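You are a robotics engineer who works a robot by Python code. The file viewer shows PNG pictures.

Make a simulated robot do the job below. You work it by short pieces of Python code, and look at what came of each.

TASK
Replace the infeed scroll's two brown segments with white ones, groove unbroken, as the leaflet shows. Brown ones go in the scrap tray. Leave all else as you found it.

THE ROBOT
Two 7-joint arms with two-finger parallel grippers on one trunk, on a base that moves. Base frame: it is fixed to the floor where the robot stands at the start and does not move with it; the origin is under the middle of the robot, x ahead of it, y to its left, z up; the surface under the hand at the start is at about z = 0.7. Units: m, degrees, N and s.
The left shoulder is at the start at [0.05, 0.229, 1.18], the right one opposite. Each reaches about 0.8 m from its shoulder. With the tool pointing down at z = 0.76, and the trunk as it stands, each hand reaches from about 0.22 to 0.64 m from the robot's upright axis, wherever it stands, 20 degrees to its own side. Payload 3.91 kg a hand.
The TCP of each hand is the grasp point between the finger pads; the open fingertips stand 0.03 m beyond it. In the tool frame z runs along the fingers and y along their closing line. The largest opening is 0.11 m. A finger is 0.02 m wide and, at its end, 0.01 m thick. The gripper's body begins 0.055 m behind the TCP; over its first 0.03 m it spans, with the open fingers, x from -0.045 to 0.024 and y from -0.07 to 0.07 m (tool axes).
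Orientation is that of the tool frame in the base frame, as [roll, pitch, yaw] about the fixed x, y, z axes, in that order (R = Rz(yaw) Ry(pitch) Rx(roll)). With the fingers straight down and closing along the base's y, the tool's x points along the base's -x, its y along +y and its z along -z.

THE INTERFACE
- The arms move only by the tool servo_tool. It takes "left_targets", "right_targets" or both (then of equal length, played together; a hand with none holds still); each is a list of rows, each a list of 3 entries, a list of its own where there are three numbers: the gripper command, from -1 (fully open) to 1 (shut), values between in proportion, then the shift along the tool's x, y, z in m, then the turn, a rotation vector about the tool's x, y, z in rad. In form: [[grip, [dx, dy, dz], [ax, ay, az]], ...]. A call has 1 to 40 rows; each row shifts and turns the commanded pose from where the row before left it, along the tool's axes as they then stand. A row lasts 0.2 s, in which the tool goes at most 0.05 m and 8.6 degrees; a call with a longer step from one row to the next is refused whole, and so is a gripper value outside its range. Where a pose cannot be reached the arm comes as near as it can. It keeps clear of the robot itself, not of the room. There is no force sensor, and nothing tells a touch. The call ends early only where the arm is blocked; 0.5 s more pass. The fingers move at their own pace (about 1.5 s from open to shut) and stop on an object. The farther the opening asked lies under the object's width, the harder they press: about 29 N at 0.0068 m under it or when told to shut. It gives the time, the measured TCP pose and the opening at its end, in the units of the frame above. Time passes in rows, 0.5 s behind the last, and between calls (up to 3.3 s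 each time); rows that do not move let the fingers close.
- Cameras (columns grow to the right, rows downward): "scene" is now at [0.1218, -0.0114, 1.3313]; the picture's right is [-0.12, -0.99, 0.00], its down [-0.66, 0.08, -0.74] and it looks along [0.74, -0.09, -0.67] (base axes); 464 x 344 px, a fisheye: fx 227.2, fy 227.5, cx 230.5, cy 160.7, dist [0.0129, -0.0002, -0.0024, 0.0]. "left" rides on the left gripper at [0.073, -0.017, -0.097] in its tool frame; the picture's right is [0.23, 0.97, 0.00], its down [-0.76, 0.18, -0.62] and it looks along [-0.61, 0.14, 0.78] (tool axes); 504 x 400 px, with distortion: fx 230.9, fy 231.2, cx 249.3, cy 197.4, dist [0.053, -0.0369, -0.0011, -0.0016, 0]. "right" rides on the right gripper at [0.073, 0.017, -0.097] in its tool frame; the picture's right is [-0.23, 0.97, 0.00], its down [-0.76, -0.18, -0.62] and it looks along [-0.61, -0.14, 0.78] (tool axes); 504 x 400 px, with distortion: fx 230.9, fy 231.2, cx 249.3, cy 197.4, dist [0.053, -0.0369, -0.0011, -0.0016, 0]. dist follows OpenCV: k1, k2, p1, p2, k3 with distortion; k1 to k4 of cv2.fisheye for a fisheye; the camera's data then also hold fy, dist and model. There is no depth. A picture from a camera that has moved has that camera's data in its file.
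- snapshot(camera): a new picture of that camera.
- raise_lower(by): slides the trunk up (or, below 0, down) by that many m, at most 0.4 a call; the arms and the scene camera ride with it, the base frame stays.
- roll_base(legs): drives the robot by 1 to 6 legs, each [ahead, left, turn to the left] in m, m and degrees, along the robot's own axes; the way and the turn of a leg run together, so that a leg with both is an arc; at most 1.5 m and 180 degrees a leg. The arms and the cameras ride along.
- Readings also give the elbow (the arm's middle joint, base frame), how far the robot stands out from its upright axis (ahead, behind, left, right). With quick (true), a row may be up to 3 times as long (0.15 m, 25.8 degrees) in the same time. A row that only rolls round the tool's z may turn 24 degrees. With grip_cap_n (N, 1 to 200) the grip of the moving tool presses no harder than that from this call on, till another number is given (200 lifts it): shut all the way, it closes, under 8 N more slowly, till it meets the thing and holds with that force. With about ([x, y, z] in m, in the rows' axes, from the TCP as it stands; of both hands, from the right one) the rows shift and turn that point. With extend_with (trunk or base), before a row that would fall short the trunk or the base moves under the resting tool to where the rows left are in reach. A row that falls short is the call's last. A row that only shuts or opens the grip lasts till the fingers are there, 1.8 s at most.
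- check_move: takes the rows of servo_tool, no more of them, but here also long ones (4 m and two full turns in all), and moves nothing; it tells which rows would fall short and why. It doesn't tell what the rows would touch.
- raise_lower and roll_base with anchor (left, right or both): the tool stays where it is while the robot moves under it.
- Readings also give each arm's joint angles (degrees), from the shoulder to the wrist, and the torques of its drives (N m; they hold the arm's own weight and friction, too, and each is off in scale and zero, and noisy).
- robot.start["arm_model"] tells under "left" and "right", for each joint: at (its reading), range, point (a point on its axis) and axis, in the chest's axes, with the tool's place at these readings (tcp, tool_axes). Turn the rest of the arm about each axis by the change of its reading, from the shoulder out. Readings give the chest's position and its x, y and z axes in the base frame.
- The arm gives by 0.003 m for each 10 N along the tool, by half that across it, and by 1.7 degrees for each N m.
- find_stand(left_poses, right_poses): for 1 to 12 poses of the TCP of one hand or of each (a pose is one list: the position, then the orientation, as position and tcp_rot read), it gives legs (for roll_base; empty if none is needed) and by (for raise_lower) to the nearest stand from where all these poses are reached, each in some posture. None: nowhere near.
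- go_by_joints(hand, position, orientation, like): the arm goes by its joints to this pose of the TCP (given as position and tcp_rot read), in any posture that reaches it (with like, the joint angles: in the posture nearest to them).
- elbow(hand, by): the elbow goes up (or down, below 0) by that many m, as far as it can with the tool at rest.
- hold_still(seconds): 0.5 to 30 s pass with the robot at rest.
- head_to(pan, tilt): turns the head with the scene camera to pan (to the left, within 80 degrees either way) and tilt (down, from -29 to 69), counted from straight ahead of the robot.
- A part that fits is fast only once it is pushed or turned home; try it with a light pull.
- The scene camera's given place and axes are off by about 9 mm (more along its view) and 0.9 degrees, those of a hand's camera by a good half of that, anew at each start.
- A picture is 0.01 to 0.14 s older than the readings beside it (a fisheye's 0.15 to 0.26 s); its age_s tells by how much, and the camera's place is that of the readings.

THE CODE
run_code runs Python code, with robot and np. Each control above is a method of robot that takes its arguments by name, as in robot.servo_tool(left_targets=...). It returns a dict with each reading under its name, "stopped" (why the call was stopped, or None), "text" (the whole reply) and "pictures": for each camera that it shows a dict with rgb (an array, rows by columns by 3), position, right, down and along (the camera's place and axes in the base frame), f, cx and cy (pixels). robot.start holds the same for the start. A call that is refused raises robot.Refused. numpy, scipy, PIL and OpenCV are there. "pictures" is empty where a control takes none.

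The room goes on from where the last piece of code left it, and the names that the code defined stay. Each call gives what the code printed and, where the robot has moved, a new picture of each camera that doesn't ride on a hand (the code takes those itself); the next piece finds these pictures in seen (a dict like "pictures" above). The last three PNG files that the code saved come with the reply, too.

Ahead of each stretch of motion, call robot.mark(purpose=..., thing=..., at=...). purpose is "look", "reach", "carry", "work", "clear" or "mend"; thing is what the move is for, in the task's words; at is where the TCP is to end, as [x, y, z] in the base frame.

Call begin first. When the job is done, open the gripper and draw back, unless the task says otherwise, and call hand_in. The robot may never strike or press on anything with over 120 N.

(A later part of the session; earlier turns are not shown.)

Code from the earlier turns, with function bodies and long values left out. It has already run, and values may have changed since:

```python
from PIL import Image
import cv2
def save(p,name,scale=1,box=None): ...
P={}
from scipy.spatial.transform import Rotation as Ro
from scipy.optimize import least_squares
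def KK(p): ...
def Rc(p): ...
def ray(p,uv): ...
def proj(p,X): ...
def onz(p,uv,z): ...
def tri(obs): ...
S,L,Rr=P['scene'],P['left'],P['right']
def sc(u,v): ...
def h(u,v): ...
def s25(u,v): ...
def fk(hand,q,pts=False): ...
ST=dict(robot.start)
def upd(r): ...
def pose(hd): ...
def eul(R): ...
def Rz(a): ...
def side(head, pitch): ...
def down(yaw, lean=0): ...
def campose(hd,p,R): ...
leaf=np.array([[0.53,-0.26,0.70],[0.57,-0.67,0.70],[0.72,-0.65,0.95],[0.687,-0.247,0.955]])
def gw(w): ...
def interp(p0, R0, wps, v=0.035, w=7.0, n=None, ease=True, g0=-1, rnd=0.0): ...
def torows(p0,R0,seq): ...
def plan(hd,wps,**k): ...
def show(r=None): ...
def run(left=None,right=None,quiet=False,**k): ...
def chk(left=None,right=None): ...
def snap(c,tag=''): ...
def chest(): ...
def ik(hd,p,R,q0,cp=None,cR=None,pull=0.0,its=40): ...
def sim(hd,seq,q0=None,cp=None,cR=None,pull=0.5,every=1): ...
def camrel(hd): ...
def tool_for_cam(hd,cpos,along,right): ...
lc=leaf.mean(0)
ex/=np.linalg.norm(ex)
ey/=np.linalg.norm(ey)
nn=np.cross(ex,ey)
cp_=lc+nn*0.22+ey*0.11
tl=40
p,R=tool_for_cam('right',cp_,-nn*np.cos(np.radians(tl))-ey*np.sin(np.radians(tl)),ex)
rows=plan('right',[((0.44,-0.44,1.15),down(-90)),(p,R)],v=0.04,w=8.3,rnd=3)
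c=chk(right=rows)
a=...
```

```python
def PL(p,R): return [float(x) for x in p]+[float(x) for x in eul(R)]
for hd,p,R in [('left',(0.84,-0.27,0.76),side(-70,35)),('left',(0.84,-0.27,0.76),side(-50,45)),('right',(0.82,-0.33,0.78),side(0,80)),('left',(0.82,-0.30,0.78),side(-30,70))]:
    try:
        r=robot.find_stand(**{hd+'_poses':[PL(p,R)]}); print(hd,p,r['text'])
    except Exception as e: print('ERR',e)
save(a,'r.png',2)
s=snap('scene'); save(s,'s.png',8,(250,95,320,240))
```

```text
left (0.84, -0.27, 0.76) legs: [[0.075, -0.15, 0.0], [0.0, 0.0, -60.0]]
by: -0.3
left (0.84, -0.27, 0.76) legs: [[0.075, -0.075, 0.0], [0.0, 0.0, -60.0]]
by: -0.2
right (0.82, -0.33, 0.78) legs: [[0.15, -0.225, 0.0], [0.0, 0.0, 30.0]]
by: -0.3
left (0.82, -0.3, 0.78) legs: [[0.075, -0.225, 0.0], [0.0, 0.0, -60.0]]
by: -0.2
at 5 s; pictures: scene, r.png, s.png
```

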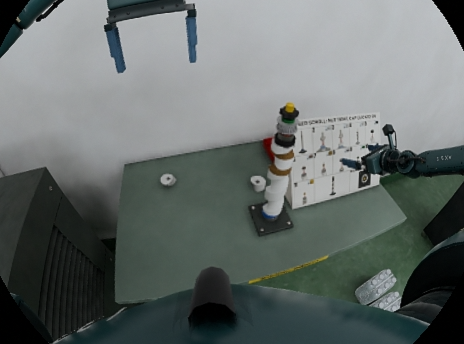

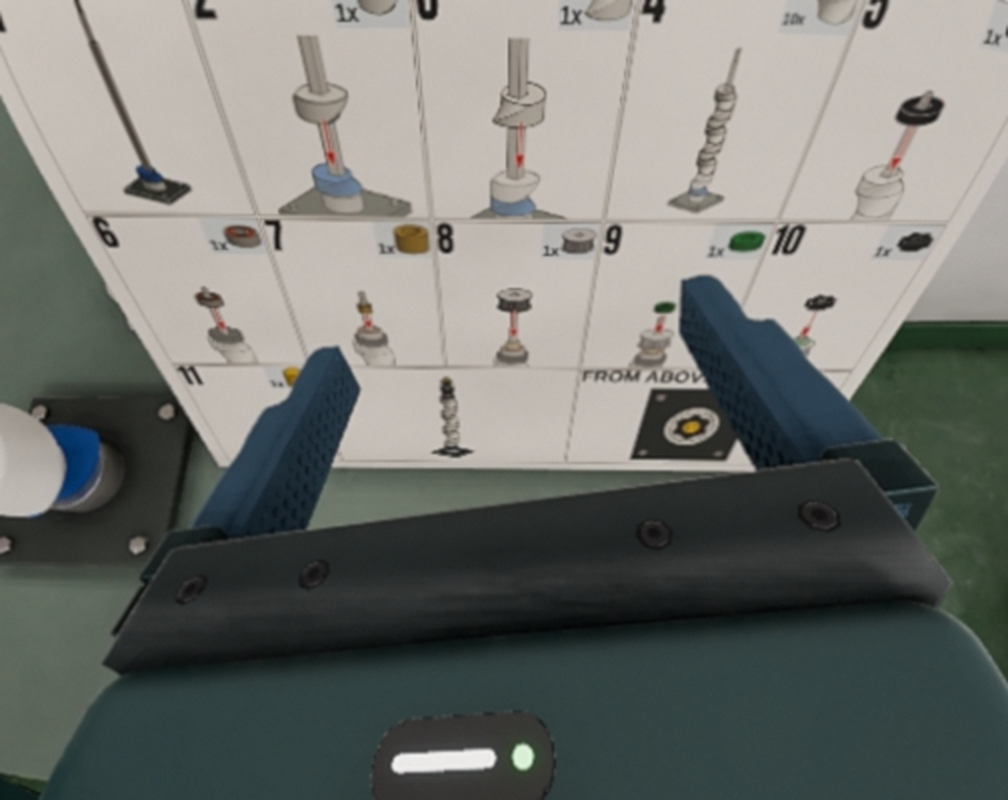

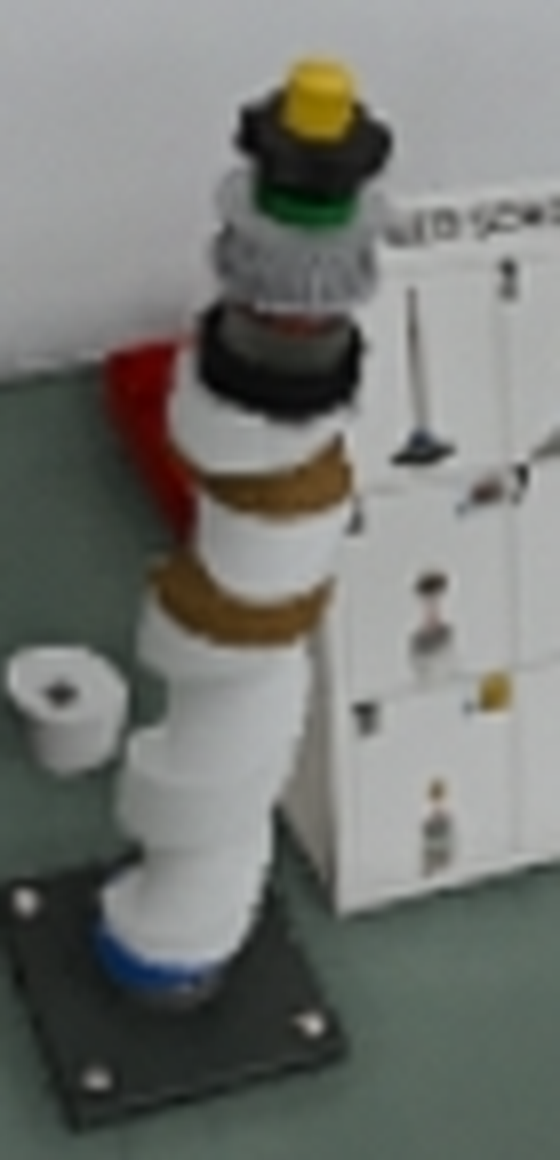

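```python
AX=np.array([0.520,-0.176])
def sp(head,pitch,back,z,c=None,lat=0.0):
    c=AX if c is None else np.array(c[:2]); u=np.array([np.cos(np.radians(head)),np.sin(np.radians(head))]); v=np.array([-u[1],u[0]])
    return np.r_[c-u*back+v*lat,z],side(head,pitch)
pl,Rl=sp(-55,12,0.125,1.06)
p0,R0=pose('left')
wl=[((0.45,0.0,1.17),down(70,0)),(pl,Rl)]
seqL=interp(p0,R0,wl,v=0.04,w=8.3,rnd=2); print(len(seqL)); sim('left',seqL,every=4)
pr,Rr_=sp(58,30,0.14,1.02)
p1,R1=pose('right')
seqR=interp(p1,R1,[(pr,Rr_)],n=len(seqL)); sim('right',seqR,every=4)
chk(left=torows(p0,R0,seqL),right=torows(p1,R1,seqR))
ax=np.array([[*AX,z] for z in(0.72,0.85,1.0,1.12)])
print(proj(campose('left',pl,Rl),ax),proj(campose('right',pr,Rr_),ax))
```

```text
21
0 [0.475 0.069 1.252] [ 122.   16.  -90.   69.  -63.  108. -119.] err 0.0 el [0.31 0.3  1.34]
4 [0.463 0.035 1.212] [ 126.   14. -101.   75.  -56.   97.  -83.] err 0.0 el [0.3  0.28 1.35]
8 [0.452 0.002 1.171] [ 126.    9. -107.   79.  -53.   88.  -48.] err 0.0 el [0.3  0.26 1.36]
12 [ 0.449 -0.025  1.132] [ 120.   23. -105.   98.  -60.   57.  -25.] err 0.0 el [0.3  0.33 1.32]
16 [ 0.449 -0.051  1.094] [ 108.   32. -106.  115. -105.   26.   23.] err 0.0 el [0.31 0.38 1.26]
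20 [ 0.448 -0.074  1.06 ] [  59.   30.  -73.  120. -163.   38.   49.] err 0.0 el [0.29 0.37 1.04]
0 [ 0.537 -0.461  0.922] [-55. 112.  12.  95. -50. -13. -36.] err 0.0 el [ 0.16 -0.51  1.23]
4 [ 0.518 -0.427  0.942] [-52. 102.  20. 100. -60.   1. -38.] err 0.0 el [ 0.12 -0.53  1.21]
8 [ 0.5   -0.393  0.962] [-49.  96.  25. 104. -50.  12. -54.] err 0.0 el [ 0.09 -0.54  1.19]
12 [ 0.481 -0.359  0.982] [-40.  94.  20. 108. -44.  21. -62.] err 0.0 el [ 0.08 -0.54  1.19]
16 [ 0.462 -0.325  1.002] [-35.  93.  18. 110. -39.  28. -67.] err 0.0 el [ 0.08 -0.54  1.19]
20 [ 0.446 -0.295  1.02 ] [-33.  96.  17. 112. -32.  33. -73.] err 0.0 el [ 0.09 -0.54  1.2 ]
every row is in reach
[[212.4371 253.3226]
 [221.3163 217.3581]
 [239.9567 140.7789]
 [274.3818  -2.8646]] [[271.1966 183.4865]
 [261.4266 146.7766]
 [234.7198  45.9726]
 [190.438  -73.9932]]
at 5 s; pictures: scene
```

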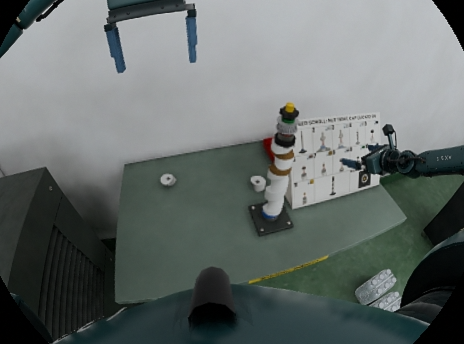

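```python
pl,Rl=sp(-55,15,0.135,1.085)
p0,R0=pose('left')
seqL=interp(p0,R0,[((0.45,0.0,1.18),down(70,0)),(pl,Rl)],v=0.04,w=8.3,rnd=2)
pr,Rr_=sp(55,22,0.14,1.02)
p1,R1=pose('right')
seqR=interp(p1,R1,[(pr,Rr_)],n=len(seqL))
rl,rr=torows(p0,R0,seqL),torows(p1,R1,seqR)
c=chk(left=rl,right=rr)
if 'every row is in reach' in c['text']:
    robot.mark(purpose='reach',thing="the scroll's cap",at=[float(x) for x in pr])
    run(left=rl,right=rr)
    b=snap('right','scroll'); c_=snap('left','scroll')
    save(b,'r.png',4,(100,0,400,260)); save(c_,'l.png',4,(100,0,400,280))
```

```text
every row is in reach
left [ 0.4413 -0.066   1.0867] [-180.   -75.   -54.7] w 0.11 q [  78.   34.  -87.  124. -162.   39.   66.] el [0.31 0.39 1.12]
right [ 0.4388 -0.2922  1.0203] [179.6 -68.1  55.7] w 0.11 q [-63.  90.  46. 114. -24.  30. -83.] el [ 0.07 -0.54  1.17]
t 9.9 stopped None chest [0.0005, -0.0005, 1.1798] [-0.0004, -0.0026, 0.3]
at 10 s; pictures: scene, r.png, l.png
```

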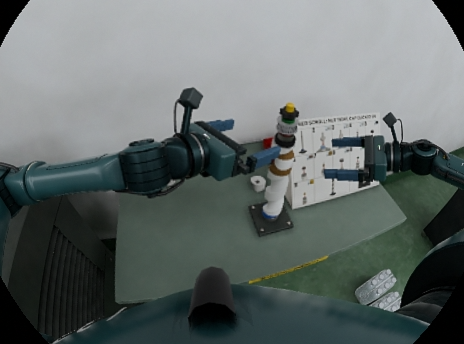

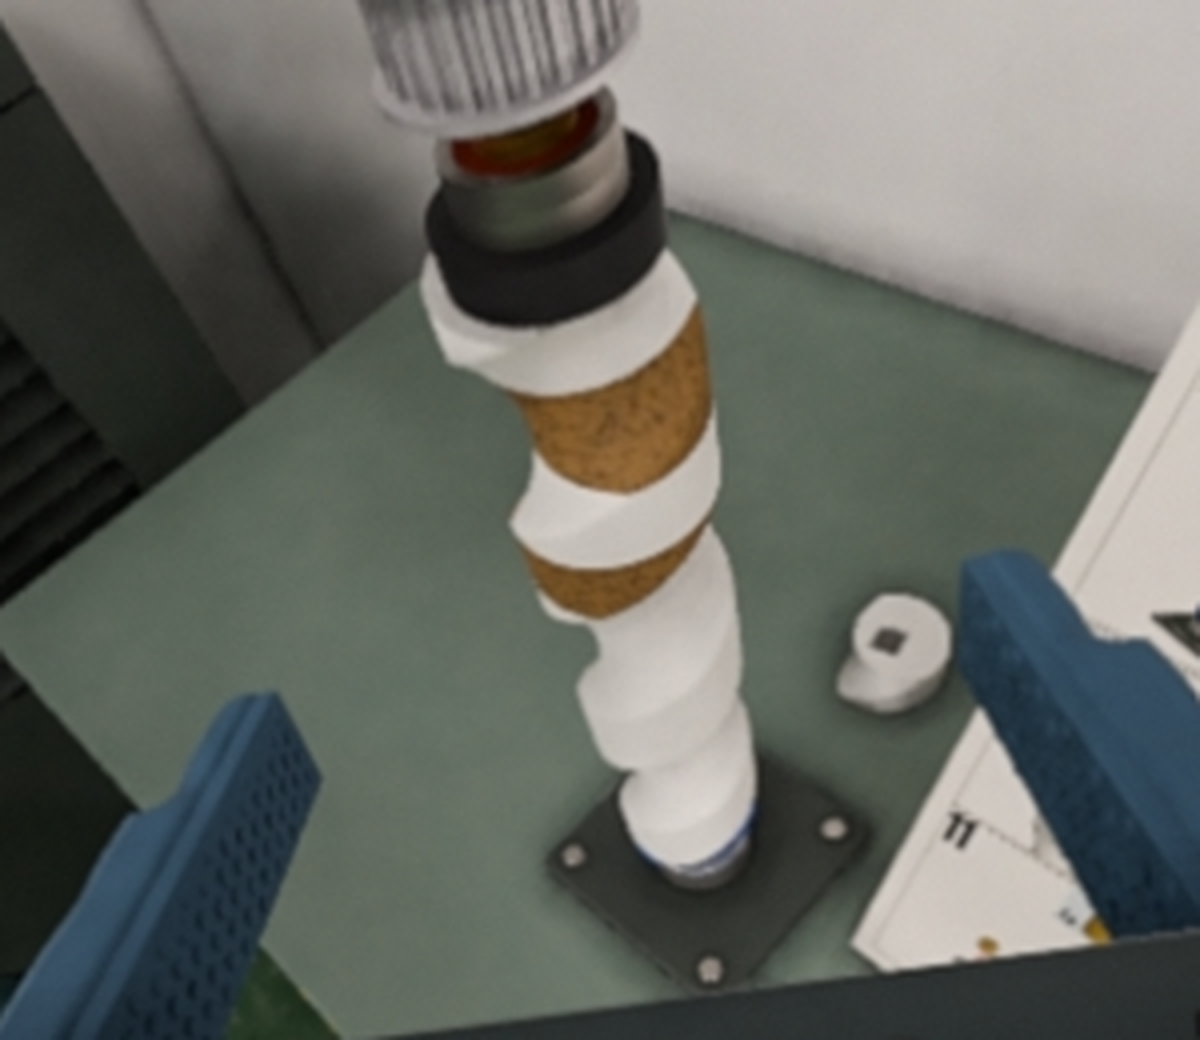

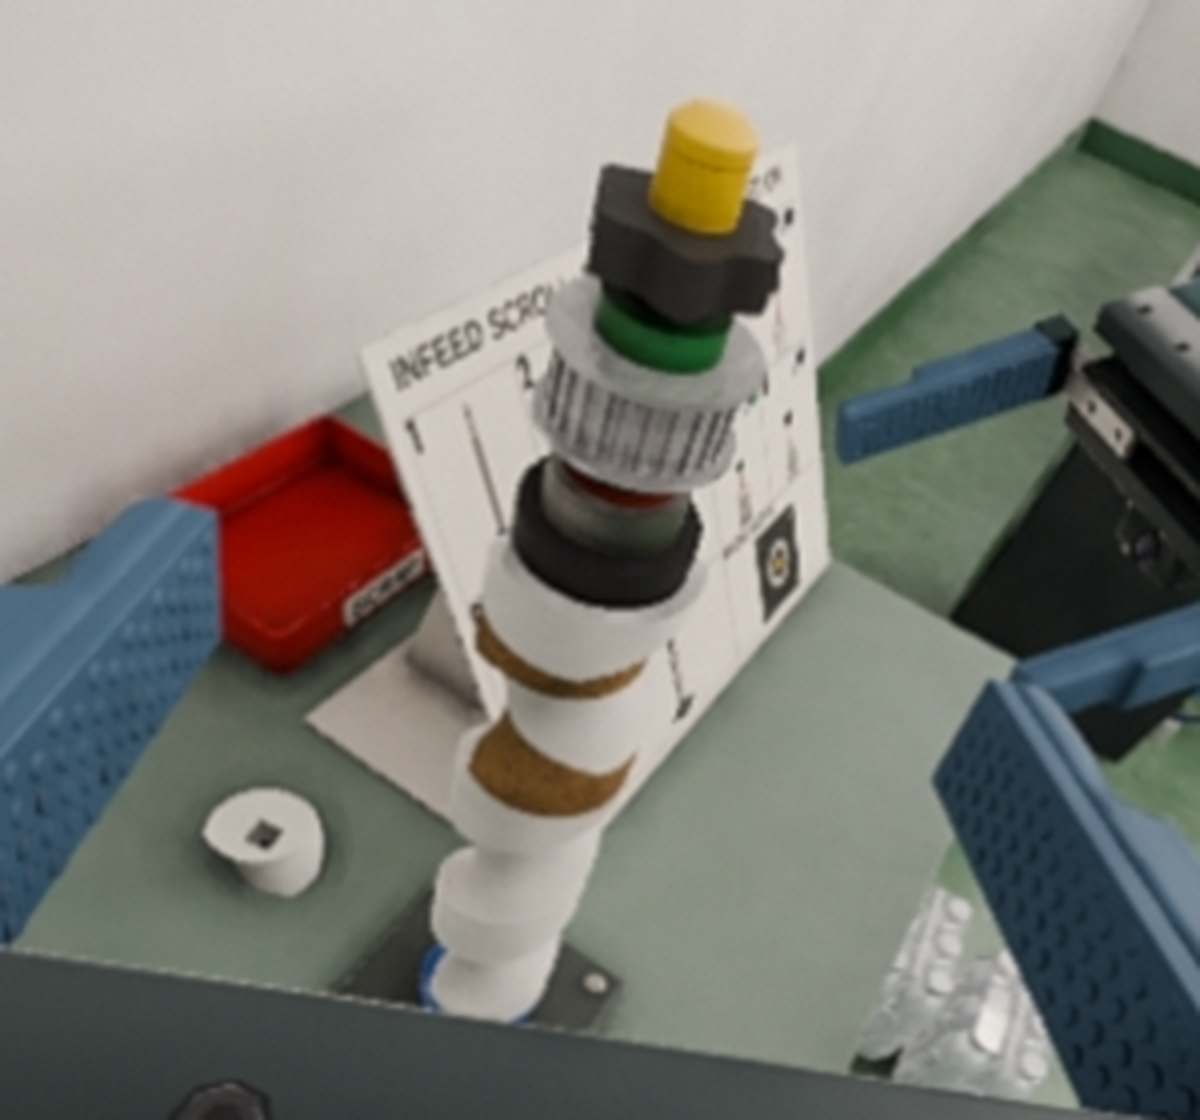

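```python
from PIL import ImageDraw
def grid(p,name,box,scale,step=10,marks=None,gamma=1.0,lines=None):
    rgb=p['rgb'] if gamma==1 else (255*(p['rgb']/255.)**gamma).astype(np.uint8)
    im=Image.fromarray(rgb).crop(box); im=im.resize((int(im.width*scale),int(im.height*scale)),Image.BICUBIC)
    d=ImageDraw.Draw(im)
    X=lambda u:(u-box[0]+.5)*scale-.5; Y=lambda v:(v-box[1]+.5)*scale-.5
    if step:
        for u in range((box[0]//step+1)*step,box[2],step):
            d.line([(X(u),0),(X(u),6)],fill=(0,255,255)); d.text((X(u)+2,6),str(u),fill=(0,255,255))
            for v in range((box[1]//step+1)*step,box[3],step): d.point([(X(u),Y(v))],fill=(0,255,255))
        for v in range((box[1]//step+1)*step,box[3],step): d.line([(0,Y(v)),(6,Y(v))],fill=(0,255,255)); d.text((8,Y(v)-5),str(v),fill=(0,255,255))
    if marks is not None:
        for u,v in np.array(marks).reshape(-1,2): d.line([(X(u)-4,Y(v)),(X(u)+4,Y(v))],fill=(255,0,255)); d.line([(X(u),Y(v)-4),(X(u),Y(v)+4)],fill=(255,0,255))
    if lines is not None:
        for i,ln in enumerate(lines):
            d.line([(X(u),Y(v)) for u,v in ln],fill=[(255,0,255),(0,255,0),(0,160,255),(255,128,0)][i%4])
    if name: im.save(name)
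    return im
fing=np.array([[x,y,0.03] for y in(-0.055,0.055) for x in(-0.01,0.01)])
def tw(p,X): return p['hp'][0]+np.array(X)@p['hp'][1].T
grid(b,'r.png',(0,0,504,330),3,0,marks=proj(b,tw(b,fing)))
grid(c_,'l.png',(0,0,504,330),3,0,marks=proj(c_,tw(c_,fing)))
s1=snap('scene'); grid(s1,'s.png',(170,80,420,240),6,0,marks=np.r_[proj(s1,tw(b,fing)),proj(s1,tw(c_,fing))])
```

```text
at 10 s; pictures: r.png, l.png, s.png
```

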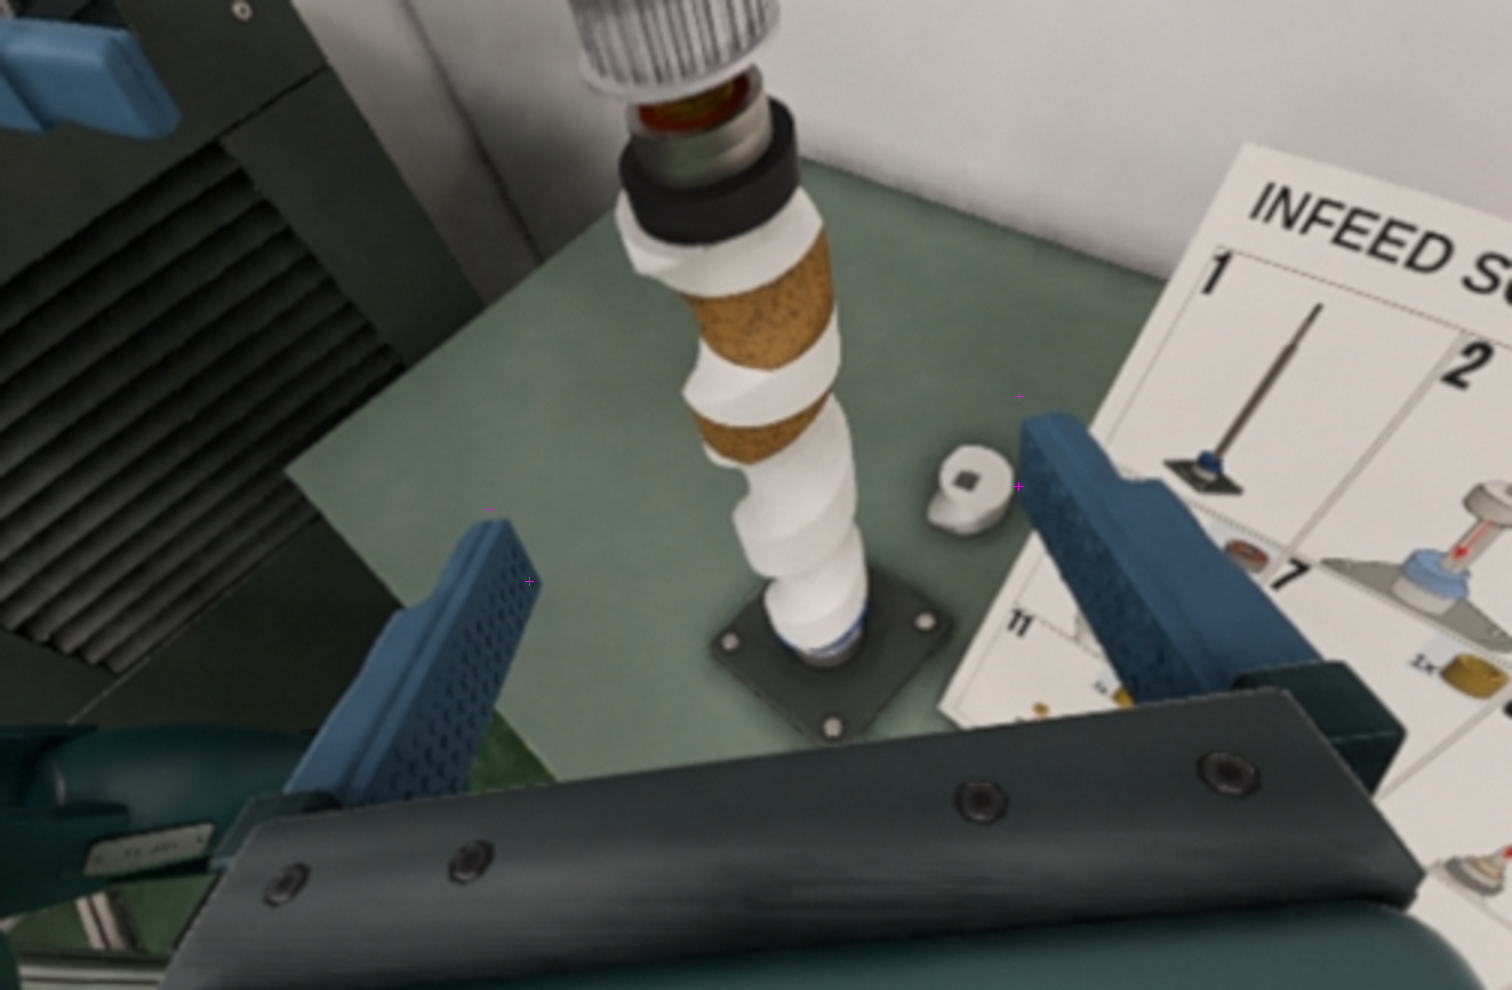

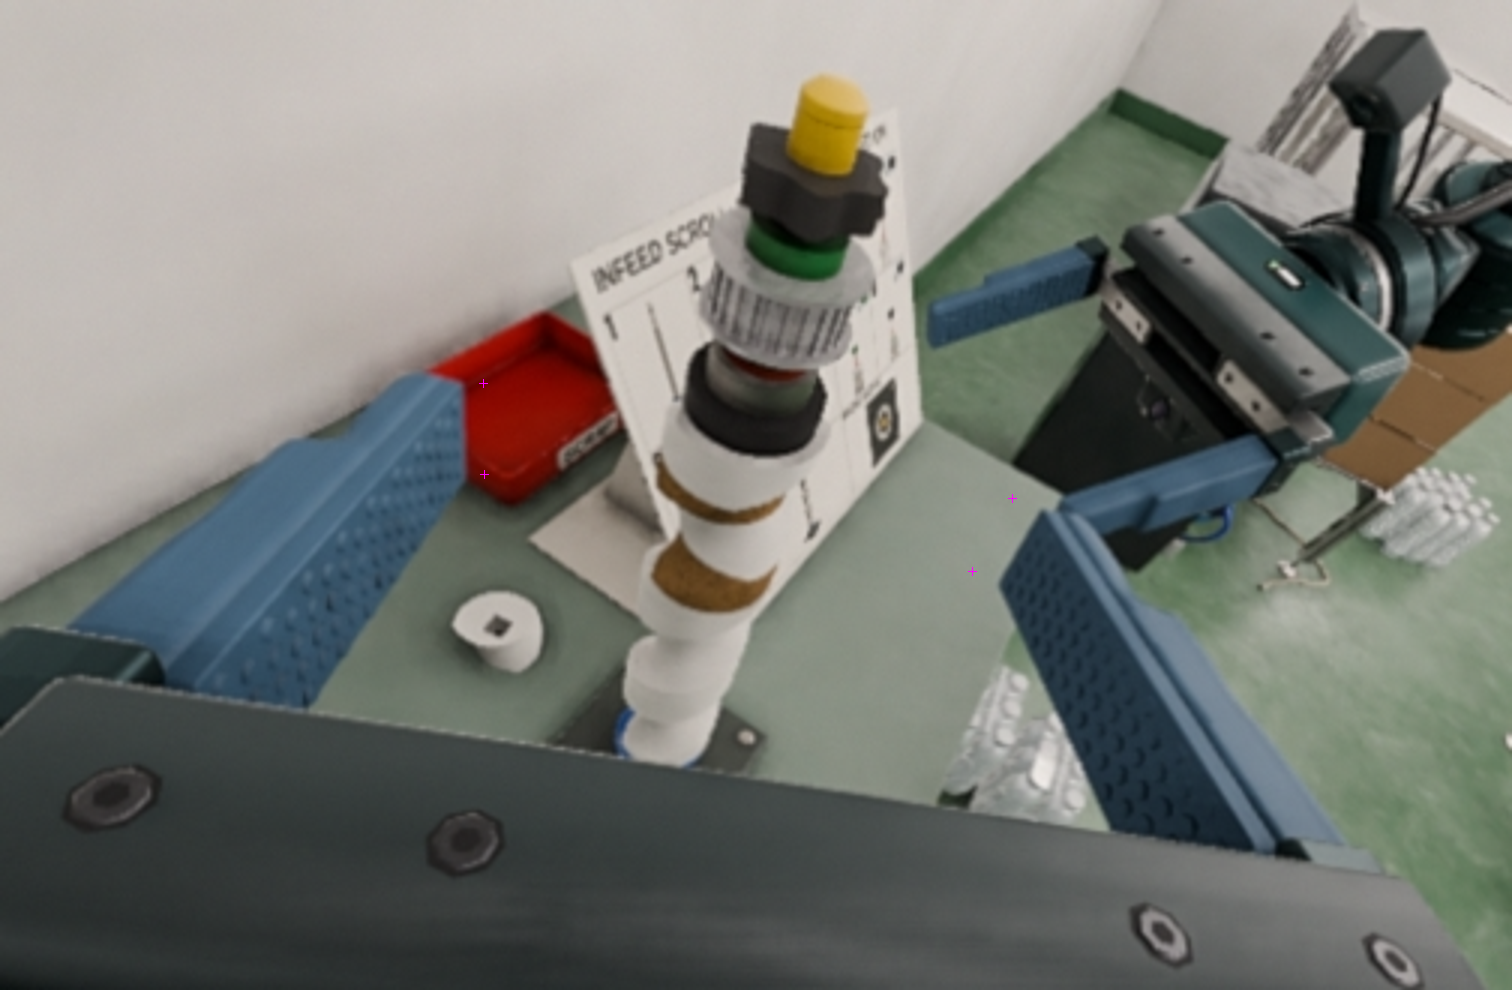

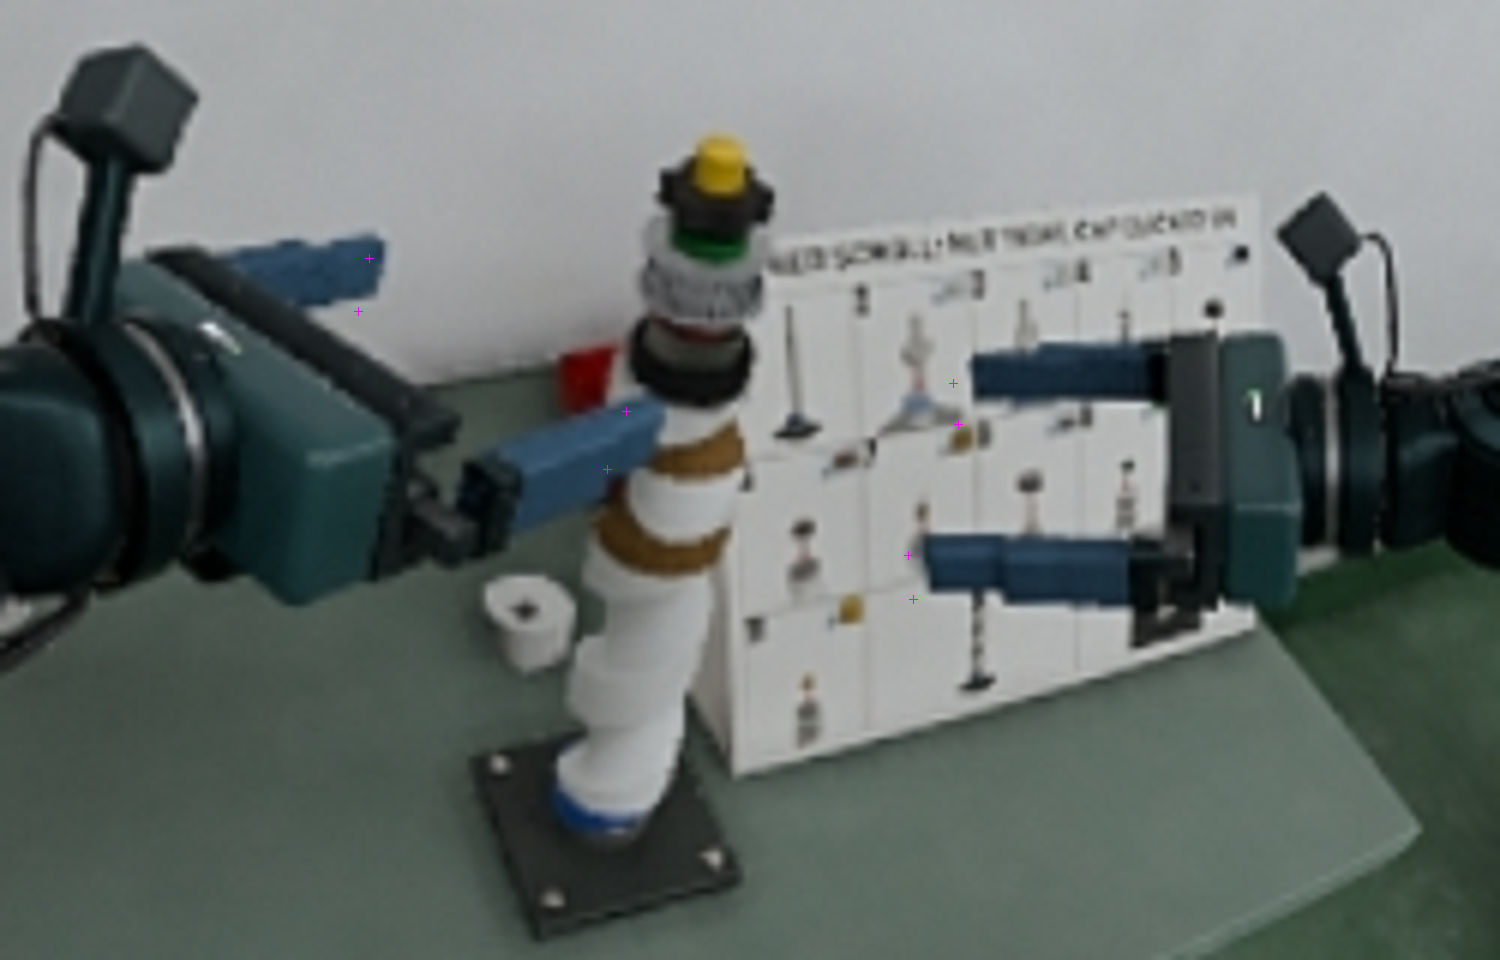

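```python
def rp(hd): return np.array(robot.start[hd+'_position']),Ro.from_euler('xyz',robot.start[hd+'_tcp_rot'],degrees=True).as_matrix()
L['hp']=rp('left');Rr['hp']=rp('right');L['cam']='left';Rr['cam']='right';S['cam']='scene'
# look at how the given camera pose relates to the TCP reading
for p in (L,c_,Rr,a,b):
    t,R=p['hp']; print(p['cam'],R.T@(p['position']-t),eul(R.T@Rc(p)))
def cen(p,uv,r=3,sign=1):
    g=p['rgb'].astype(float).mean(2)*sign; u,v=uv
    for _ in range(5):
        y,x=np.mgrid[int(round(v))-r-1:int(round(v))+r+2,int(round(u))-r-1:int(round(u))+r+2]
        m=(x-u)**2+(y-v)**2<=(r+.5)**2; w=g[y,x]; lo=np.percentile(w[m],30); w=np.clip(w-lo-0.2*(w[m].max()-lo),0,None)*m
        u,v=(w*x).sum()/w.sum(),(w*y).sum()/w.sum()
    return (u,v)
def t3(u,v): return ((u+.5)/3-.5,(v+.5)/3-.5)
def s6(u,v): return ((u+.5)/6-.5+170,(v+.5)/6-.5+80)
def l6(u,v): return ((u+.5)/6-.5,(v+.5)/6-.5)
OBS=[]
def ob(p,n,uv,s=0.5,own=None): OBS.append((p,n,np.array(uv,float),s,own))
for p,d in [(s1,dict(bNL=s6(553,898),bNR=s6(712,859),bFL=s6(499,763))),(L,dict(bNL=h(315,37),bNR=h(227,25),bFL=h(326,134))),(Rr,dict(bNL=h(659,159),bNR=h(595,183),bFR=h(607,243))),
            (a,dict(bFL=h(40,411),bFR=h(167,411),bNR=h(138,545))),(b,dict(bNL=t3(729,642),bNR=t3(832,727),bFR=t3(925,622))),(c_,dict(bNR=t3(747,738)))]:
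    for n,uv in d.items(): ob(p,n,cen(p,uv,4 if p is a else 3),0.35)
for p,uv in[(s1,s6(526,609)),(L,h(296,218)),(Rr,h(645,291)),(b,t3(967,480)),(c_,t3(498,626))]: ob(p,'w1',cen(p,uv,4 if p is b or p is c_ else 3,-1),0.4)
for p,uv in[(S,(167.7,178.2)),(L,h(530,310)),(Rr,h(854,284))]: ob(p,'w2',cen(p,uv,2,-1),0.5)
for p,uv in[(L,l6(332,917)),(Rr,h(624,403)),(b,t3(1246,142)),(c_,t3(570,261))]: ob(p,'lTL',uv,0.7)
for p,uv in[(s1,s6(1260,193)),(Rr,h(346,465)),(c_,t3(897,108))]: ob(p,'lTR',uv,0.8)
for p,uv in[(s1,s6(733,778)),(Rr,h(577,226)),(a,t3(332,699)),(b,t3(940,709))]: ob(p,'lBL',uv,0.8)
for p,uv in[(s1,s6(1256,625)),(Rr,h(341,299)),(c_,t3(925,419))]: ob(p,'lBR',uv,0.8)
for p,uv in[(L,l6(734,732)),(c_,t3(530,539))]: ob(p,'tent',uv,0.7)
for p,uv in[(s1,s6(1421,829)),(Rr,h(265,192))]: ob(p,'tFR',uv,0.8)
for p,uv in[(S,s25(312,411)),(L,h(631,393)),(Rr,h(962,321))]: ob(p,'tBL',uv,1.0)
for p,uv in[(s1,s6(721,150)),(c_,t3(834,95))]: ob(p,'captop',uv,0.8)
# leaflet grid crossing between panels 1,2,6,7
for p,uv in[(a,t3(390,324)),(b,t3(1283,558))]: ob(p,'g12',uv,1.5)
# points that ride on the grippers (own = pose of that hand)
for p,uvs in[(b,[(287,885),(471,861),(981,801),(1229,774)]),(c_,[(112,797),(465,843),(1162,934),(1395,961)])]:
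    for i,uv in enumerate(uvs): ob(p,'T:s%d'%i,t3(*uv),0.5,p['hp'])
for i,uv in enumerate([(1306,372),(1268,336),(1187,260),(1159,232)]): ob(c_,'T:s%d'%i,t3(*uv),0.6,b['hp'])
for p,uvs in[(b,[(507,519),(541,583),(1023,422),(1022,497)]),(c_,[(463,383),(466,478),(1043,511),(1000,586)])]:
    for n,uv in zip(['f-+','f--','f++','f+-'],uvs): ob(p,'T:'+n,t3(*uv),1.0,p['hp'])
ob(c_,'T:f+-',t3(931,347),1.0,b['hp']); ob(b,'T:f+-',t3(179,120),2.0,c_['hp'])
ob(s1,'T:f-+',s6(926,535),1.0,b['hp']);ob(s1,'T:f+-',s6(975,399),1.0,b['hp']);ob(s1,'T:f--',s6(378,295),1.0,c_['hp'])
CAL={k:np.zeros(6) for k in('left','right','scene')}
def fix(p,cal=None):
    c=(cal or CAL)[p['cam']]; q=dict(p); R=Rc(p)
    q['position']=p['position']+R@c[:3]; R=R@Ro.from_rotvec(c[3:]).as_matrix()
    q['right'],q['down'],q['along']=R.T; return q
def toolpt(n,tp):
    sx,sz,y1,y2,fx,fy,fz,fx0=tp
    if n[0]=='s': return np.array([sx,[-y2,-y1,y1,y2][int(n[1])],sz])
    return np.array([fx0+(fx if n[2]=='+' else -fx),fy if n[1]=='+' else -fy,fz])
TP0=np.array([0.024,-0.068,0.024,0.046,0.009,0.055,0.03,0.0]);TPs=np.array([0.003,0.02,0.02,0.02,0.002,0.001,0.001,0.0007])
def BA(verbose=True,ps=(0.0007,0.15)):
    global WP,TP
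    names=sorted({o[1] for o in OBS if not o[1].startswith('T:')})
    X0=np.array([tri([(fix(o[0]),o[2]) for o in OBS if o[1]==n])[0] for n in names])
    pics=[];[pics.append(o[0]) for o in OBS if not any(o[0] is q for q in pics)]
    idx=[[i for i,q in enumerate(pics) if q is o[0]][0] for o in OBS]
    def un(x):
        cal={k:x[6*i:6*i+6] for i,k in enumerate(('left','right','scene'))}
        return cal,x[18:26],x[26:26+3*len(names)].reshape(-1,3),x[26+3*len(names):].reshape(-1,6)
    def f(x,det=False):
        cal,tp,X,dp=un(x); r=[]
        F=[fix(p,cal) for p in pics]; G=[fix(p,{p['cam']:cal[p['cam']]+dp[i]}) for i,p in enumerate(pics)]
        for (p,n,uv,s,own),i in zip(OBS,idx):
            if n.startswith('T:'):
                W=own[0]+own[1]@toolpt(n[2:],tp); e=proj(F[i] if own is p.get('hp') else G[i],W)-uv
            else: e=proj(G[i],X[names.index(n)])-uv
            r.append(e/s)
        if det: return r
        pri=[cal[k]/np.r_[[sp_]*3,[np.radians(sr)]*3] for k,sp_,sr in(('left',0.004,0.5),('right',0.004,0.5),('scene',0.008,0.9))]
        return np.r_[np.ravel(r),np.ravel(pri),(tp-TP0)/TPs,(dp/np.r_[[ps[0]]*3,[np.radians(ps[1])]*3]).ravel()]
    x0=np.r_[CAL['left'],CAL['right'],CAL['scene'],TP0,X0.ravel(),np.zeros(6*len(pics))]
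    s=least_squares(f,x0,loss='soft_l1',x_scale=0.001,max_nfev=30)
    cal,TP,X,dp=un(s.x); CAL.update(cal); WP=dict(zip(names,X))
    if verbose:
        for k in cal: print(k,cal[k][:3]*1000,np.degrees(cal[k][3:]))
        print('tp',TP)
        for n in names: print(n,WP[n])
        for o,e,i in zip(OBS,f(s.x,True),idx):
            if np.linalg.norm(e)>1.8: print('  res',i,o[0]['cam'],o[1],e*o[3])
        print('cost',s.cost,len(OBS)); print(np.c_[dp[:,:3]*1000,np.degrees(dp[:,3:])].round(2))
BA()
```

```text
left [ 0.0747 -0.0157 -0.0981] [-38.6325   0.1459  76.6847]
left [ 0.0722 -0.0176 -0.0997] [-38.4441   0.0222  76.8277]
right [ 0.0729  0.0165 -0.0973] [-38.6015   0.087  103.0468]
right [ 0.0719  0.0181 -0.0971] [-38.5211  -0.0628 103.2226]
right [ 0.0743  0.0168 -0.0979] [-38.5391  -0.002  103.1497]
left [ 0.2202 -1.6284 10.0112] [ 0.4007 -0.5511 -0.131 ]
right [-1.5872 -2.2879 -8.129 ] [-0.4222 -0.0759 -0.8347]
scene [-4.2827  2.8388 -7.7104] [-0.3784 -0.546   0.2547]
tp [ 0.0233 -0.065   0.0253  0.046   0.0094  0.0561  0.0293  0.0001]
bFL [ 0.5503 -0.1267  0.7197]
bFR [ 0.5667 -0.2166  0.712 ]
bNL [ 0.4619 -0.1385  0.7172]
bNR [ 0.4735 -0.23    0.7163]
captop [ 0.5133 -0.1761  1.1148]
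g12 [ 0.6334 -0.3405  0.8585]
lBL [ 0.5327 -0.2619  0.704 ]
lBR [ 0.5652 -0.6637  0.7256]
lTL [ 0.6818 -0.2465  0.965 ]
lTR [ 0.7193 -0.6574  0.9661]
tBL [0.8426 0.3842 0.7073]
tFR [ 0.3788 -0.6843  0.7495]
tent [ 0.7391 -0.2589  0.6728]
w1 [ 0.6593 -0.1634  0.7236]
w2 [0.7136 0.1661 0.7281]
  res 1 left bFL [ 0.0671 -1.2088]
  res 3 right bFL [ 0.0548 -2.8887]
  res 3 right bFR [0.8273 0.0977]
  res 0 scene tFR [ 1.764  -2.6777]
cost 37.866672984103985 74
[[-0.03  0.08 -0.03 -0.07 -0.01 -0.  ]
 [-0.21  0.07 -0.32 -0.01 -0.29 -0.07]
 [ 0.08 -0.15  0.19  0.06  0.09 -0.04]
 [-0.15 -0.06 -0.15  0.01 -0.04  0.19]
 [ 0.1  -0.15  0.13 -0.02  0.01 -0.05]
 [-0.15  0.12  0.01 -0.02  0.08 -0.02]
 [-0.   -0.06 -0.01  0.04 -0.01  0.02]]
at 10 s; pictures: none, as the robot has not moved
```

```python
def H(p,R):
    T=np.eye(4);T[:3,:3]=R;T[:3,3]=p;return T
def Hc(p): return H(p['position'],Rc(p))
def dd(A,B): 
    D=np.linalg.inv(A)@B; return np.r_[(B[:3,3]-A[:3,3])*1000,np.degrees(A[:3,:3]@Ro.from_matrix(D[:3,:3]).as_rotvec())].round(2)
def Hrows(rows):
    T=np.eye(4)
    for g,d,w in rows: T=T@H(d,Ro.from_rotvec(w).as_matrix())
    return T
MN={}
for hd,s in(('left',-1),('right',1)):
    MN[hd]=H([0.073,0.017*s,-0.097],Ro.from_euler('xyz',[-38.55,0,90+13.15*s],degrees=True).as_matrix())
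def tcam(p): return Hc(p)@np.linalg.inv(MN[p['cam']])
for A,B,rw in[(L,c_,rl),(Rr,a,rows),(a,b,rr)]:
    print('read',dd(H(*A['hp'])@Hrows(rw),H(*B['hp'])),' cam',dd(tcam(A)@Hrows(rw),tcam(B)))
for p,st in[(L,robot.start),(c_,ST),(Rr,robot.start),(b,ST)]:
    hd=p['cam'];T,RT=fk(hd,st[hd+'_joint angles']); F=H(T+[0,0,st['chest position'][2]],RT)
    print(hd,'fk->read',dd(F,H(*p['hp'])),'fk->cam',dd(F,tcam(p)),'cam->read',dd(tcam(p),H(*p['hp'])))
print(b['position'],snap('right')['position'],snap('right')['position'],s1['position'],S['position'])
print(ST['text'])
```

```text
read [-1.27 -0.49  1.7   0.    0.    0.3 ]  cam [-1.16 -0.17  0.97 -0.26  0.    0.14]
read [ 0.89  0.29  0.16  0.   -0.1  -0.04]  cam [-0.48 -1.52 -0.83  0.03 -0.05 -0.13]
read [-0.9  -1.52  0.3  -0.   -0.18  0.33]  cam [-0.81 -0.3   2.17 -0.09 -0.17  0.32]
left fk->read [ 1.79  0.69  0.46 -0.01  0.01 -0.01] fk->cam [ 0.08  2.45  1.64  0.15 -0.04  0.16] cam->read [ 1.71 -1.76 -1.18 -0.16  0.05 -0.17]
left fk->read [-0.   -1.29  1.38  0.09  0.02  0.03] fk->cam [-1.06  1.17  1.41 -0.01 -0.03  0.04] cam->read [ 1.06 -2.47 -0.03  0.1   0.05 -0.01]
right fk->read [ 0.82  0.91  1.   -0.03  0.11  0.05] fk->cam [1.1  0.66 1.34 0.05 0.04 0.15] cam->read [-0.28  0.24 -0.34 -0.07  0.07 -0.1 ]
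right fk->read [-0.27 -0.57  0.4  -0.02  0.06  0.05] fk->cam [-0.61 -0.71  1.95 -0.01  0.05  0.05] cam->read [ 0.34  0.14 -1.56 -0.01  0.01  0.  ]
[ 0.4165 -0.3535  1.1258] [ 0.4165 -0.3535  1.1258] [ 0.4165 -0.3535  1.1258] [ 0.1219 -0.0115  1.3323] [ 0.1218 -0.0114  1.3313]
time_s: 9.9
left_position: [0.4413, -0.066, 1.0867]
left_tcp_rot: [-180.0, -75.0, -54.7]
left_grip_width: 0.11
left_joint angles: [77.8, 33.8, -86.8, 123.8, -162.4, 38.6, 65.9]
left_joint torques: [12.56, -0.28, 10.24, 0.36, -0.46, -0.49, -0.05]
left_elbow: [0.3135, 0.3866, 1.1242]
right_position: [0.4388, -0.2922, 1.0203]
right_tcp_rot: [179.6, -68.1, 55.7]
right_grip_width: 0.11
right_joint angles: [-63.0, 89.8, 45.9, 113.9, -24.2, 29.5, -83.2]
right_joint torques: [6.1, 3.95, 6.07, 0.76, 0.34, -0.14, 0.01]
right_elbow: [0.0679, -0.5409, 1.174]
left joints allow a turn about the tool's z of: [240.0, -180.0]
right joints allow a turn about the tool's z of: [250.0, -90.0]
trunk travel left (down, up): [-0.4, 0.103]
robot x, y, heading: [-0.0004, -0.0026, 0.3]
stands out: [0.513, 0.295, 0.443, 0.598]
chest position: [0.0005, -0.0005, 1.1798]
chest axes: [[1.0, 0.0, -0.0001], [0.0, 1.0, 0.0001], [0.0001, -0.0001, 1.0]]
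head pan, tilt: [-7.0, 41.9]
at 10 s; pictures: none, as the robot has not moved
```

```python
def avgH(Ts,w=None):
    w=np.ones(len(Ts)) if w is None else np.array(w,float); w=w/w.sum()
    return H(sum(T[:3,3]*k for T,k in zip(Ts,w)),Ro.from_matrix(np.array([T[:3,:3] for T in Ts])).mean(w).as_matrix())
def prep(p):
    if p['cam']!='scene':
        p['T']=avgH([H(*p['hp']),tcam(p)]); p['C0']=p['T']@MN[p['cam']]
    else: p['C0']=Hc(p)
    return p
for p in (S,s1,L,Rr,a,b,c_): prep(p)
def D6(c): return H(c[:3],Ro.from_rotvec(c[3:]).as_matrix())
def fix(p,cal=None,dp=None):
    C=p['C0']@D6((cal or CAL)[p['cam']])
    if dp is not None: C=C@D6(dp)
    q=dict(p); q['position']=C[:3,3]; q['right'],q['down'],q['along']=C[:3,:3].T; return q
def Rc(p): 
    M=np.array([p['right'],p['down'],p['along']]).T
    if 'C0' in p and abs(np.linalg.det(M)-1)<1e-9: return M
    u,s,vt=np.linalg.svd(M); return u@vt
OBS=[(p,n,uv,s,(b if own is b['hp'] else c_) if own is not None else None) for p,n,uv,s,own in OBS]
OBS=[o for o in OBS if not(o[0] is a and o[1]=='bFL')]
def extra(W):
    B=np.array([W[k] for k in('bNL','bNR','bFR','bFL')]); c=B.mean(0); r=list((B[:,2]-c[2])/0.0002)
    d=B[:,:2]-c[:2]; J=np.array([[0,-1],[1,0]])
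    for i in range(3): r+=list((J@d[i]-d[i+1])/0.0002)
    zt=W['tBL'][2]
    r+=[(W['tFR'][2]-zt)/0.002,(W['tent'][2]-zt-0.002)/0.002,(W['lBL'][2]-zt-0.003)/0.004,(W['lBL'][2]-W['lBR'][2])/0.0005,(W['lTL'][2]-W['lTR'][2])/0.0005,(W['w1'][2]-W['w2'][2])/0.001,(zt-0.7)/0.01]
    r+=list((W['captop'][:2]-c[:2])/0.001)
    return np.array(r)
def BA(verbose=True,ps=(0.0006,0.06)):
    global WP,TP
    names=sorted({o[1] for o in OBS if not o[1].startswith('T:')})
    X0=np.array([WP[n] if n in WP else tri([(fix(o[0]),o[2]) for o in OBS if o[1]==n])[0] for n in names])
    pics=[];[pics.append(o[0]) for o in OBS if not any(o[0] is q for q in pics)]
    idx=[[i for i,q in enumerate(pics) if q is o[0]][0] for o in OBS]
    nt=len(TP0)
    def un(x):
        cal={k:x[6*i:6*i+6] for i,k in enumerate(('left','right','scene'))}
        return cal,x[18:18+nt],x[18+nt:18+nt+3*len(names)].reshape(-1,3),x[18+nt+3*len(names):].reshape(-1,6)
    def f(x,det=False):
        cal,tp,X,dp=un(x); r=[]
        F=[fix(p,cal) for p in pics]; G=[fix(p,cal,dp[i]) for i,p in enumerate(pics)]
        for (p,n,uv,s,own),i in zip(OBS,idx):
            if n.startswith('T:'):
                W=own['T'][:3,3]+own['T'][:3,:3]@toolpt(n[2:],tp); e=proj(F[i] if own is p else G[i],W)-uv
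            else: e=proj(G[i],X[names.index(n)])-uv
            r.append(e/s)
        if det: return r
        pri=[cal[k]/np.r_[sp_,sp_,sp_*2,[np.radians(sr)]*3] for k,sp_,sr in(('left',0.003,0.5),('right',0.003,0.5),('scene',0.005,0.9))]
        return np.r_[np.ravel(r),np.ravel(pri),(tp-TP0)/TPs,(dp/np.r_[[ps[0]]*3,[np.radians(ps[1])]*3]).ravel(),extra(dict(zip(names,X)))]
    x0=np.r_[CAL['left'],CAL['right'],CAL['scene'],TP,X0.ravel(),np.zeros(6*len(pics))]
    s=least_squares(f,x0,x_scale=0.001,max_nfev=15); s=least_squares(f,s.x,loss='soft_l1',f_scale=1.5,x_scale=0.001,max_nfev=15)
    cal,TP,X,dp=un(s.x); CAL.update(cal); WP=dict(zip(names,X))
    if verbose:
        sd=np.sqrt(np.diag(np.linalg.inv(s.jac.T@s.jac)))
        for i,k in enumerate(cal): print(k,cal[k][:3]*1000,np.degrees(cal[k][3:]),'sd',(sd[6*i:6*i+3]*1000).round(1),np.degrees(sd[6*i+3:6*i+6]).round(2))
        print('tp',TP)
        for n in names: print(n,WP[n])
        for o,e,i in zip(OBS,f(s.x,True),idx):
            if np.linalg.norm(e)>1.8: print('  res',i,o[0]['cam'],o[1],e*o[3])
        print('cost',s.cost,len(OBS)); print(np.c_[dp[:,:3]*1000,np.degrees(dp[:,3:])].round(2))
BA()
AX=np.mean([WP[k][:2] for k in('bNL','bNR','bFR','bFL')],axis=0); print(AX)
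```

```text
left [-0.6234  0.1073  9.4476] [ 0.4617 -0.5434 -0.1261] sd [0.2 0.7 0.9] [0.1  0.08 0.07]
right [-2.1108 -3.2339 -8.5072] [-0.5086  0.0186 -0.8737] sd [0.3 0.8 1. ] [0.1  0.08 0.08]
scene [-2.7295  1.5455 -6.8123] [-0.5333 -0.6599  0.5426] sd [2.4 2.8 2.6] [0.23 0.19 0.17]
tp [ 0.0228 -0.0638  0.0253  0.0462  0.0094  0.0559  0.03   -0.0002]
bFL [ 0.5541 -0.127   0.7159]
bFR [ 0.5654 -0.2186  0.7159]
bNL [ 0.4626 -0.1383  0.7159]
bNR [ 0.4738 -0.2299  0.7159]
captop [ 0.5145 -0.1781  1.1139]
g12 [ 0.6324 -0.3407  0.8603]
lBL [ 0.5325 -0.2626  0.7057]
lBR [ 0.5742 -0.6799  0.7058]
lTL [ 0.6827 -0.2463  0.9645]
lTR [ 0.7212 -0.6602  0.9645]
tBL [0.8468 0.3874 0.703 ]
tFR [ 0.3881 -0.7134  0.7032]
tent [ 0.7209 -0.242   0.705 ]
w1 [ 0.6604 -0.1634  0.7223]
w2 [0.7174 0.1684 0.7225]
  res 5 left lBR [-0.7798  1.2467]
cost 20.493839807466205 73
[[ 0.   -0.01  0.    0.    0.01  0.  ]
 [-0.15  0.11 -0.29 -0.   -0.02 -0.  ]
 [ 0.15 -0.01 -0.05  0.    0.01 -0.01]
 [-0.19 -0.09  0.1   0.01 -0.01  0.01]
 [ 0.24  0.02 -0.01 -0.01  0.02 -0.  ]
 [ 0.21 -0.21 -0.22  0.    0.01 -0.01]
 [-0.04  0.04 -0.02 -0.01 -0.01 -0.  ]]
[ 0.514  -0.1785]
at 10 s; pictures: none, as the robot has not moved
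```

```python
def warp(p,o,ex,ey,xr,yr,ppm,name=None,step=0.01,gamma=1.0,lines=None,lab=None):
    # picture laid onto the plane o + x ex + y ey ; y runs upward
    q=fix(p) if 'C0' in p else p
    xs=np.arange(xr[0],xr[1],1/ppm);ys=np.arange(yr[1],yr[0],-1/ppm);X,Y=np.meshgrid(xs,ys)
    W=np.array(o)+X.reshape(-1,1)*np.array(ex)+Y.reshape(-1,1)*np.array(ey);uv=proj(q,W).astype(np.float32)
    rgb=p['rgb'] if gamma==1 else (255*(p['rgb']/255.)**gamma).astype(np.uint8)
    im=Image.fromarray(cv2.remap(rgb,uv[:,0].reshape(X.shape),uv[:,1].reshape(X.shape),cv2.INTER_CUBIC)); d=ImageDraw.Draw(im)
    U=lambda x:(x-xr[0])*ppm; V=lambda y:(yr[1]-y)*ppm
    if step:
        for x in np.arange(np.ceil(xr[0]/step),xr[1]/step)*step:
            d.text((U(x)+2,2),'%d'%round(x*1000),fill=(0,255,255))
            for y in np.arange(np.ceil(yr[0]/step),yr[1]/step)*step: d.line([(U(x)-2,V(y)),(U(x)+2,V(y))],fill=(0,255,255));d.line([(U(x),V(y)-2),(U(x),V(y)+2)],fill=(0,255,255))
        for y in np.arange(np.ceil(yr[0]/step),yr[1]/step)*step: d.text((2,V(y)-5),'%d'%round(y*1000),fill=(0,255,255))
    if lines is not None:
        n=np.cross(ex,ey)
        for i,ln in enumerate(lines):
            dr=np.array(ln)-q['position']; t=((np.array(o)-q['position'])@n)/(dr@n); Z=q['position']+dr*t[:,None]-o
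            d.line([(U(z@ex),V(z@ey)) for z in Z],fill=[(255,0,255),(0,255,0),(0,160,255),(255,128,0)][i%4])
    if name: im.save(name)
    return im
def elev(p,zr,name=None,ppm=6000,c=None,hw=0.045,**k):
    c=AX if c is None else np.array(c[:2]); q=fix(p); u=c-q['position'][:2];u/=np.linalg.norm(u)
    return warp(p,np.r_[c,0],np.array([u[1],-u[0],0]),np.array([0,0,1.]),(-hw,hw),zr,ppm,name,**k)
def circ(c,r,z,n=60):
    t=np.linspace(0,2*np.pi,n); return np.c_[c[0]+r*np.cos(t),c[1]+r*np.sin(t),np.full(n,z)]
def cat(ims,name):
    W=sum(i.width for i in ims);Hh=max(i.height for i in ims);o=Image.new('RGB',(W,Hh));x=0
    for i in ims:o.paste(i,(x,0));x+=i.width
    o.save(name)
cat([elev(c_,(0.96,1.13),ppm=7000,gamma=0.7),elev(b,(0.96,1.13),ppm=7000,gamma=0.7)],'l.png')
cat([elev(c_,(0.82,1.03),ppm=5500),elev(b,(0.82,1.03),ppm=5500),elev(s1,(0.82,1.03),ppm=5500)],'r.png')
print(fix(c_)['position'],fix(b)['position'])
```

```text
[0.414  0.0012 1.1746] [ 0.4157 -0.3543  1.1343]
at 10 s; pictures: l.png, r.png
```

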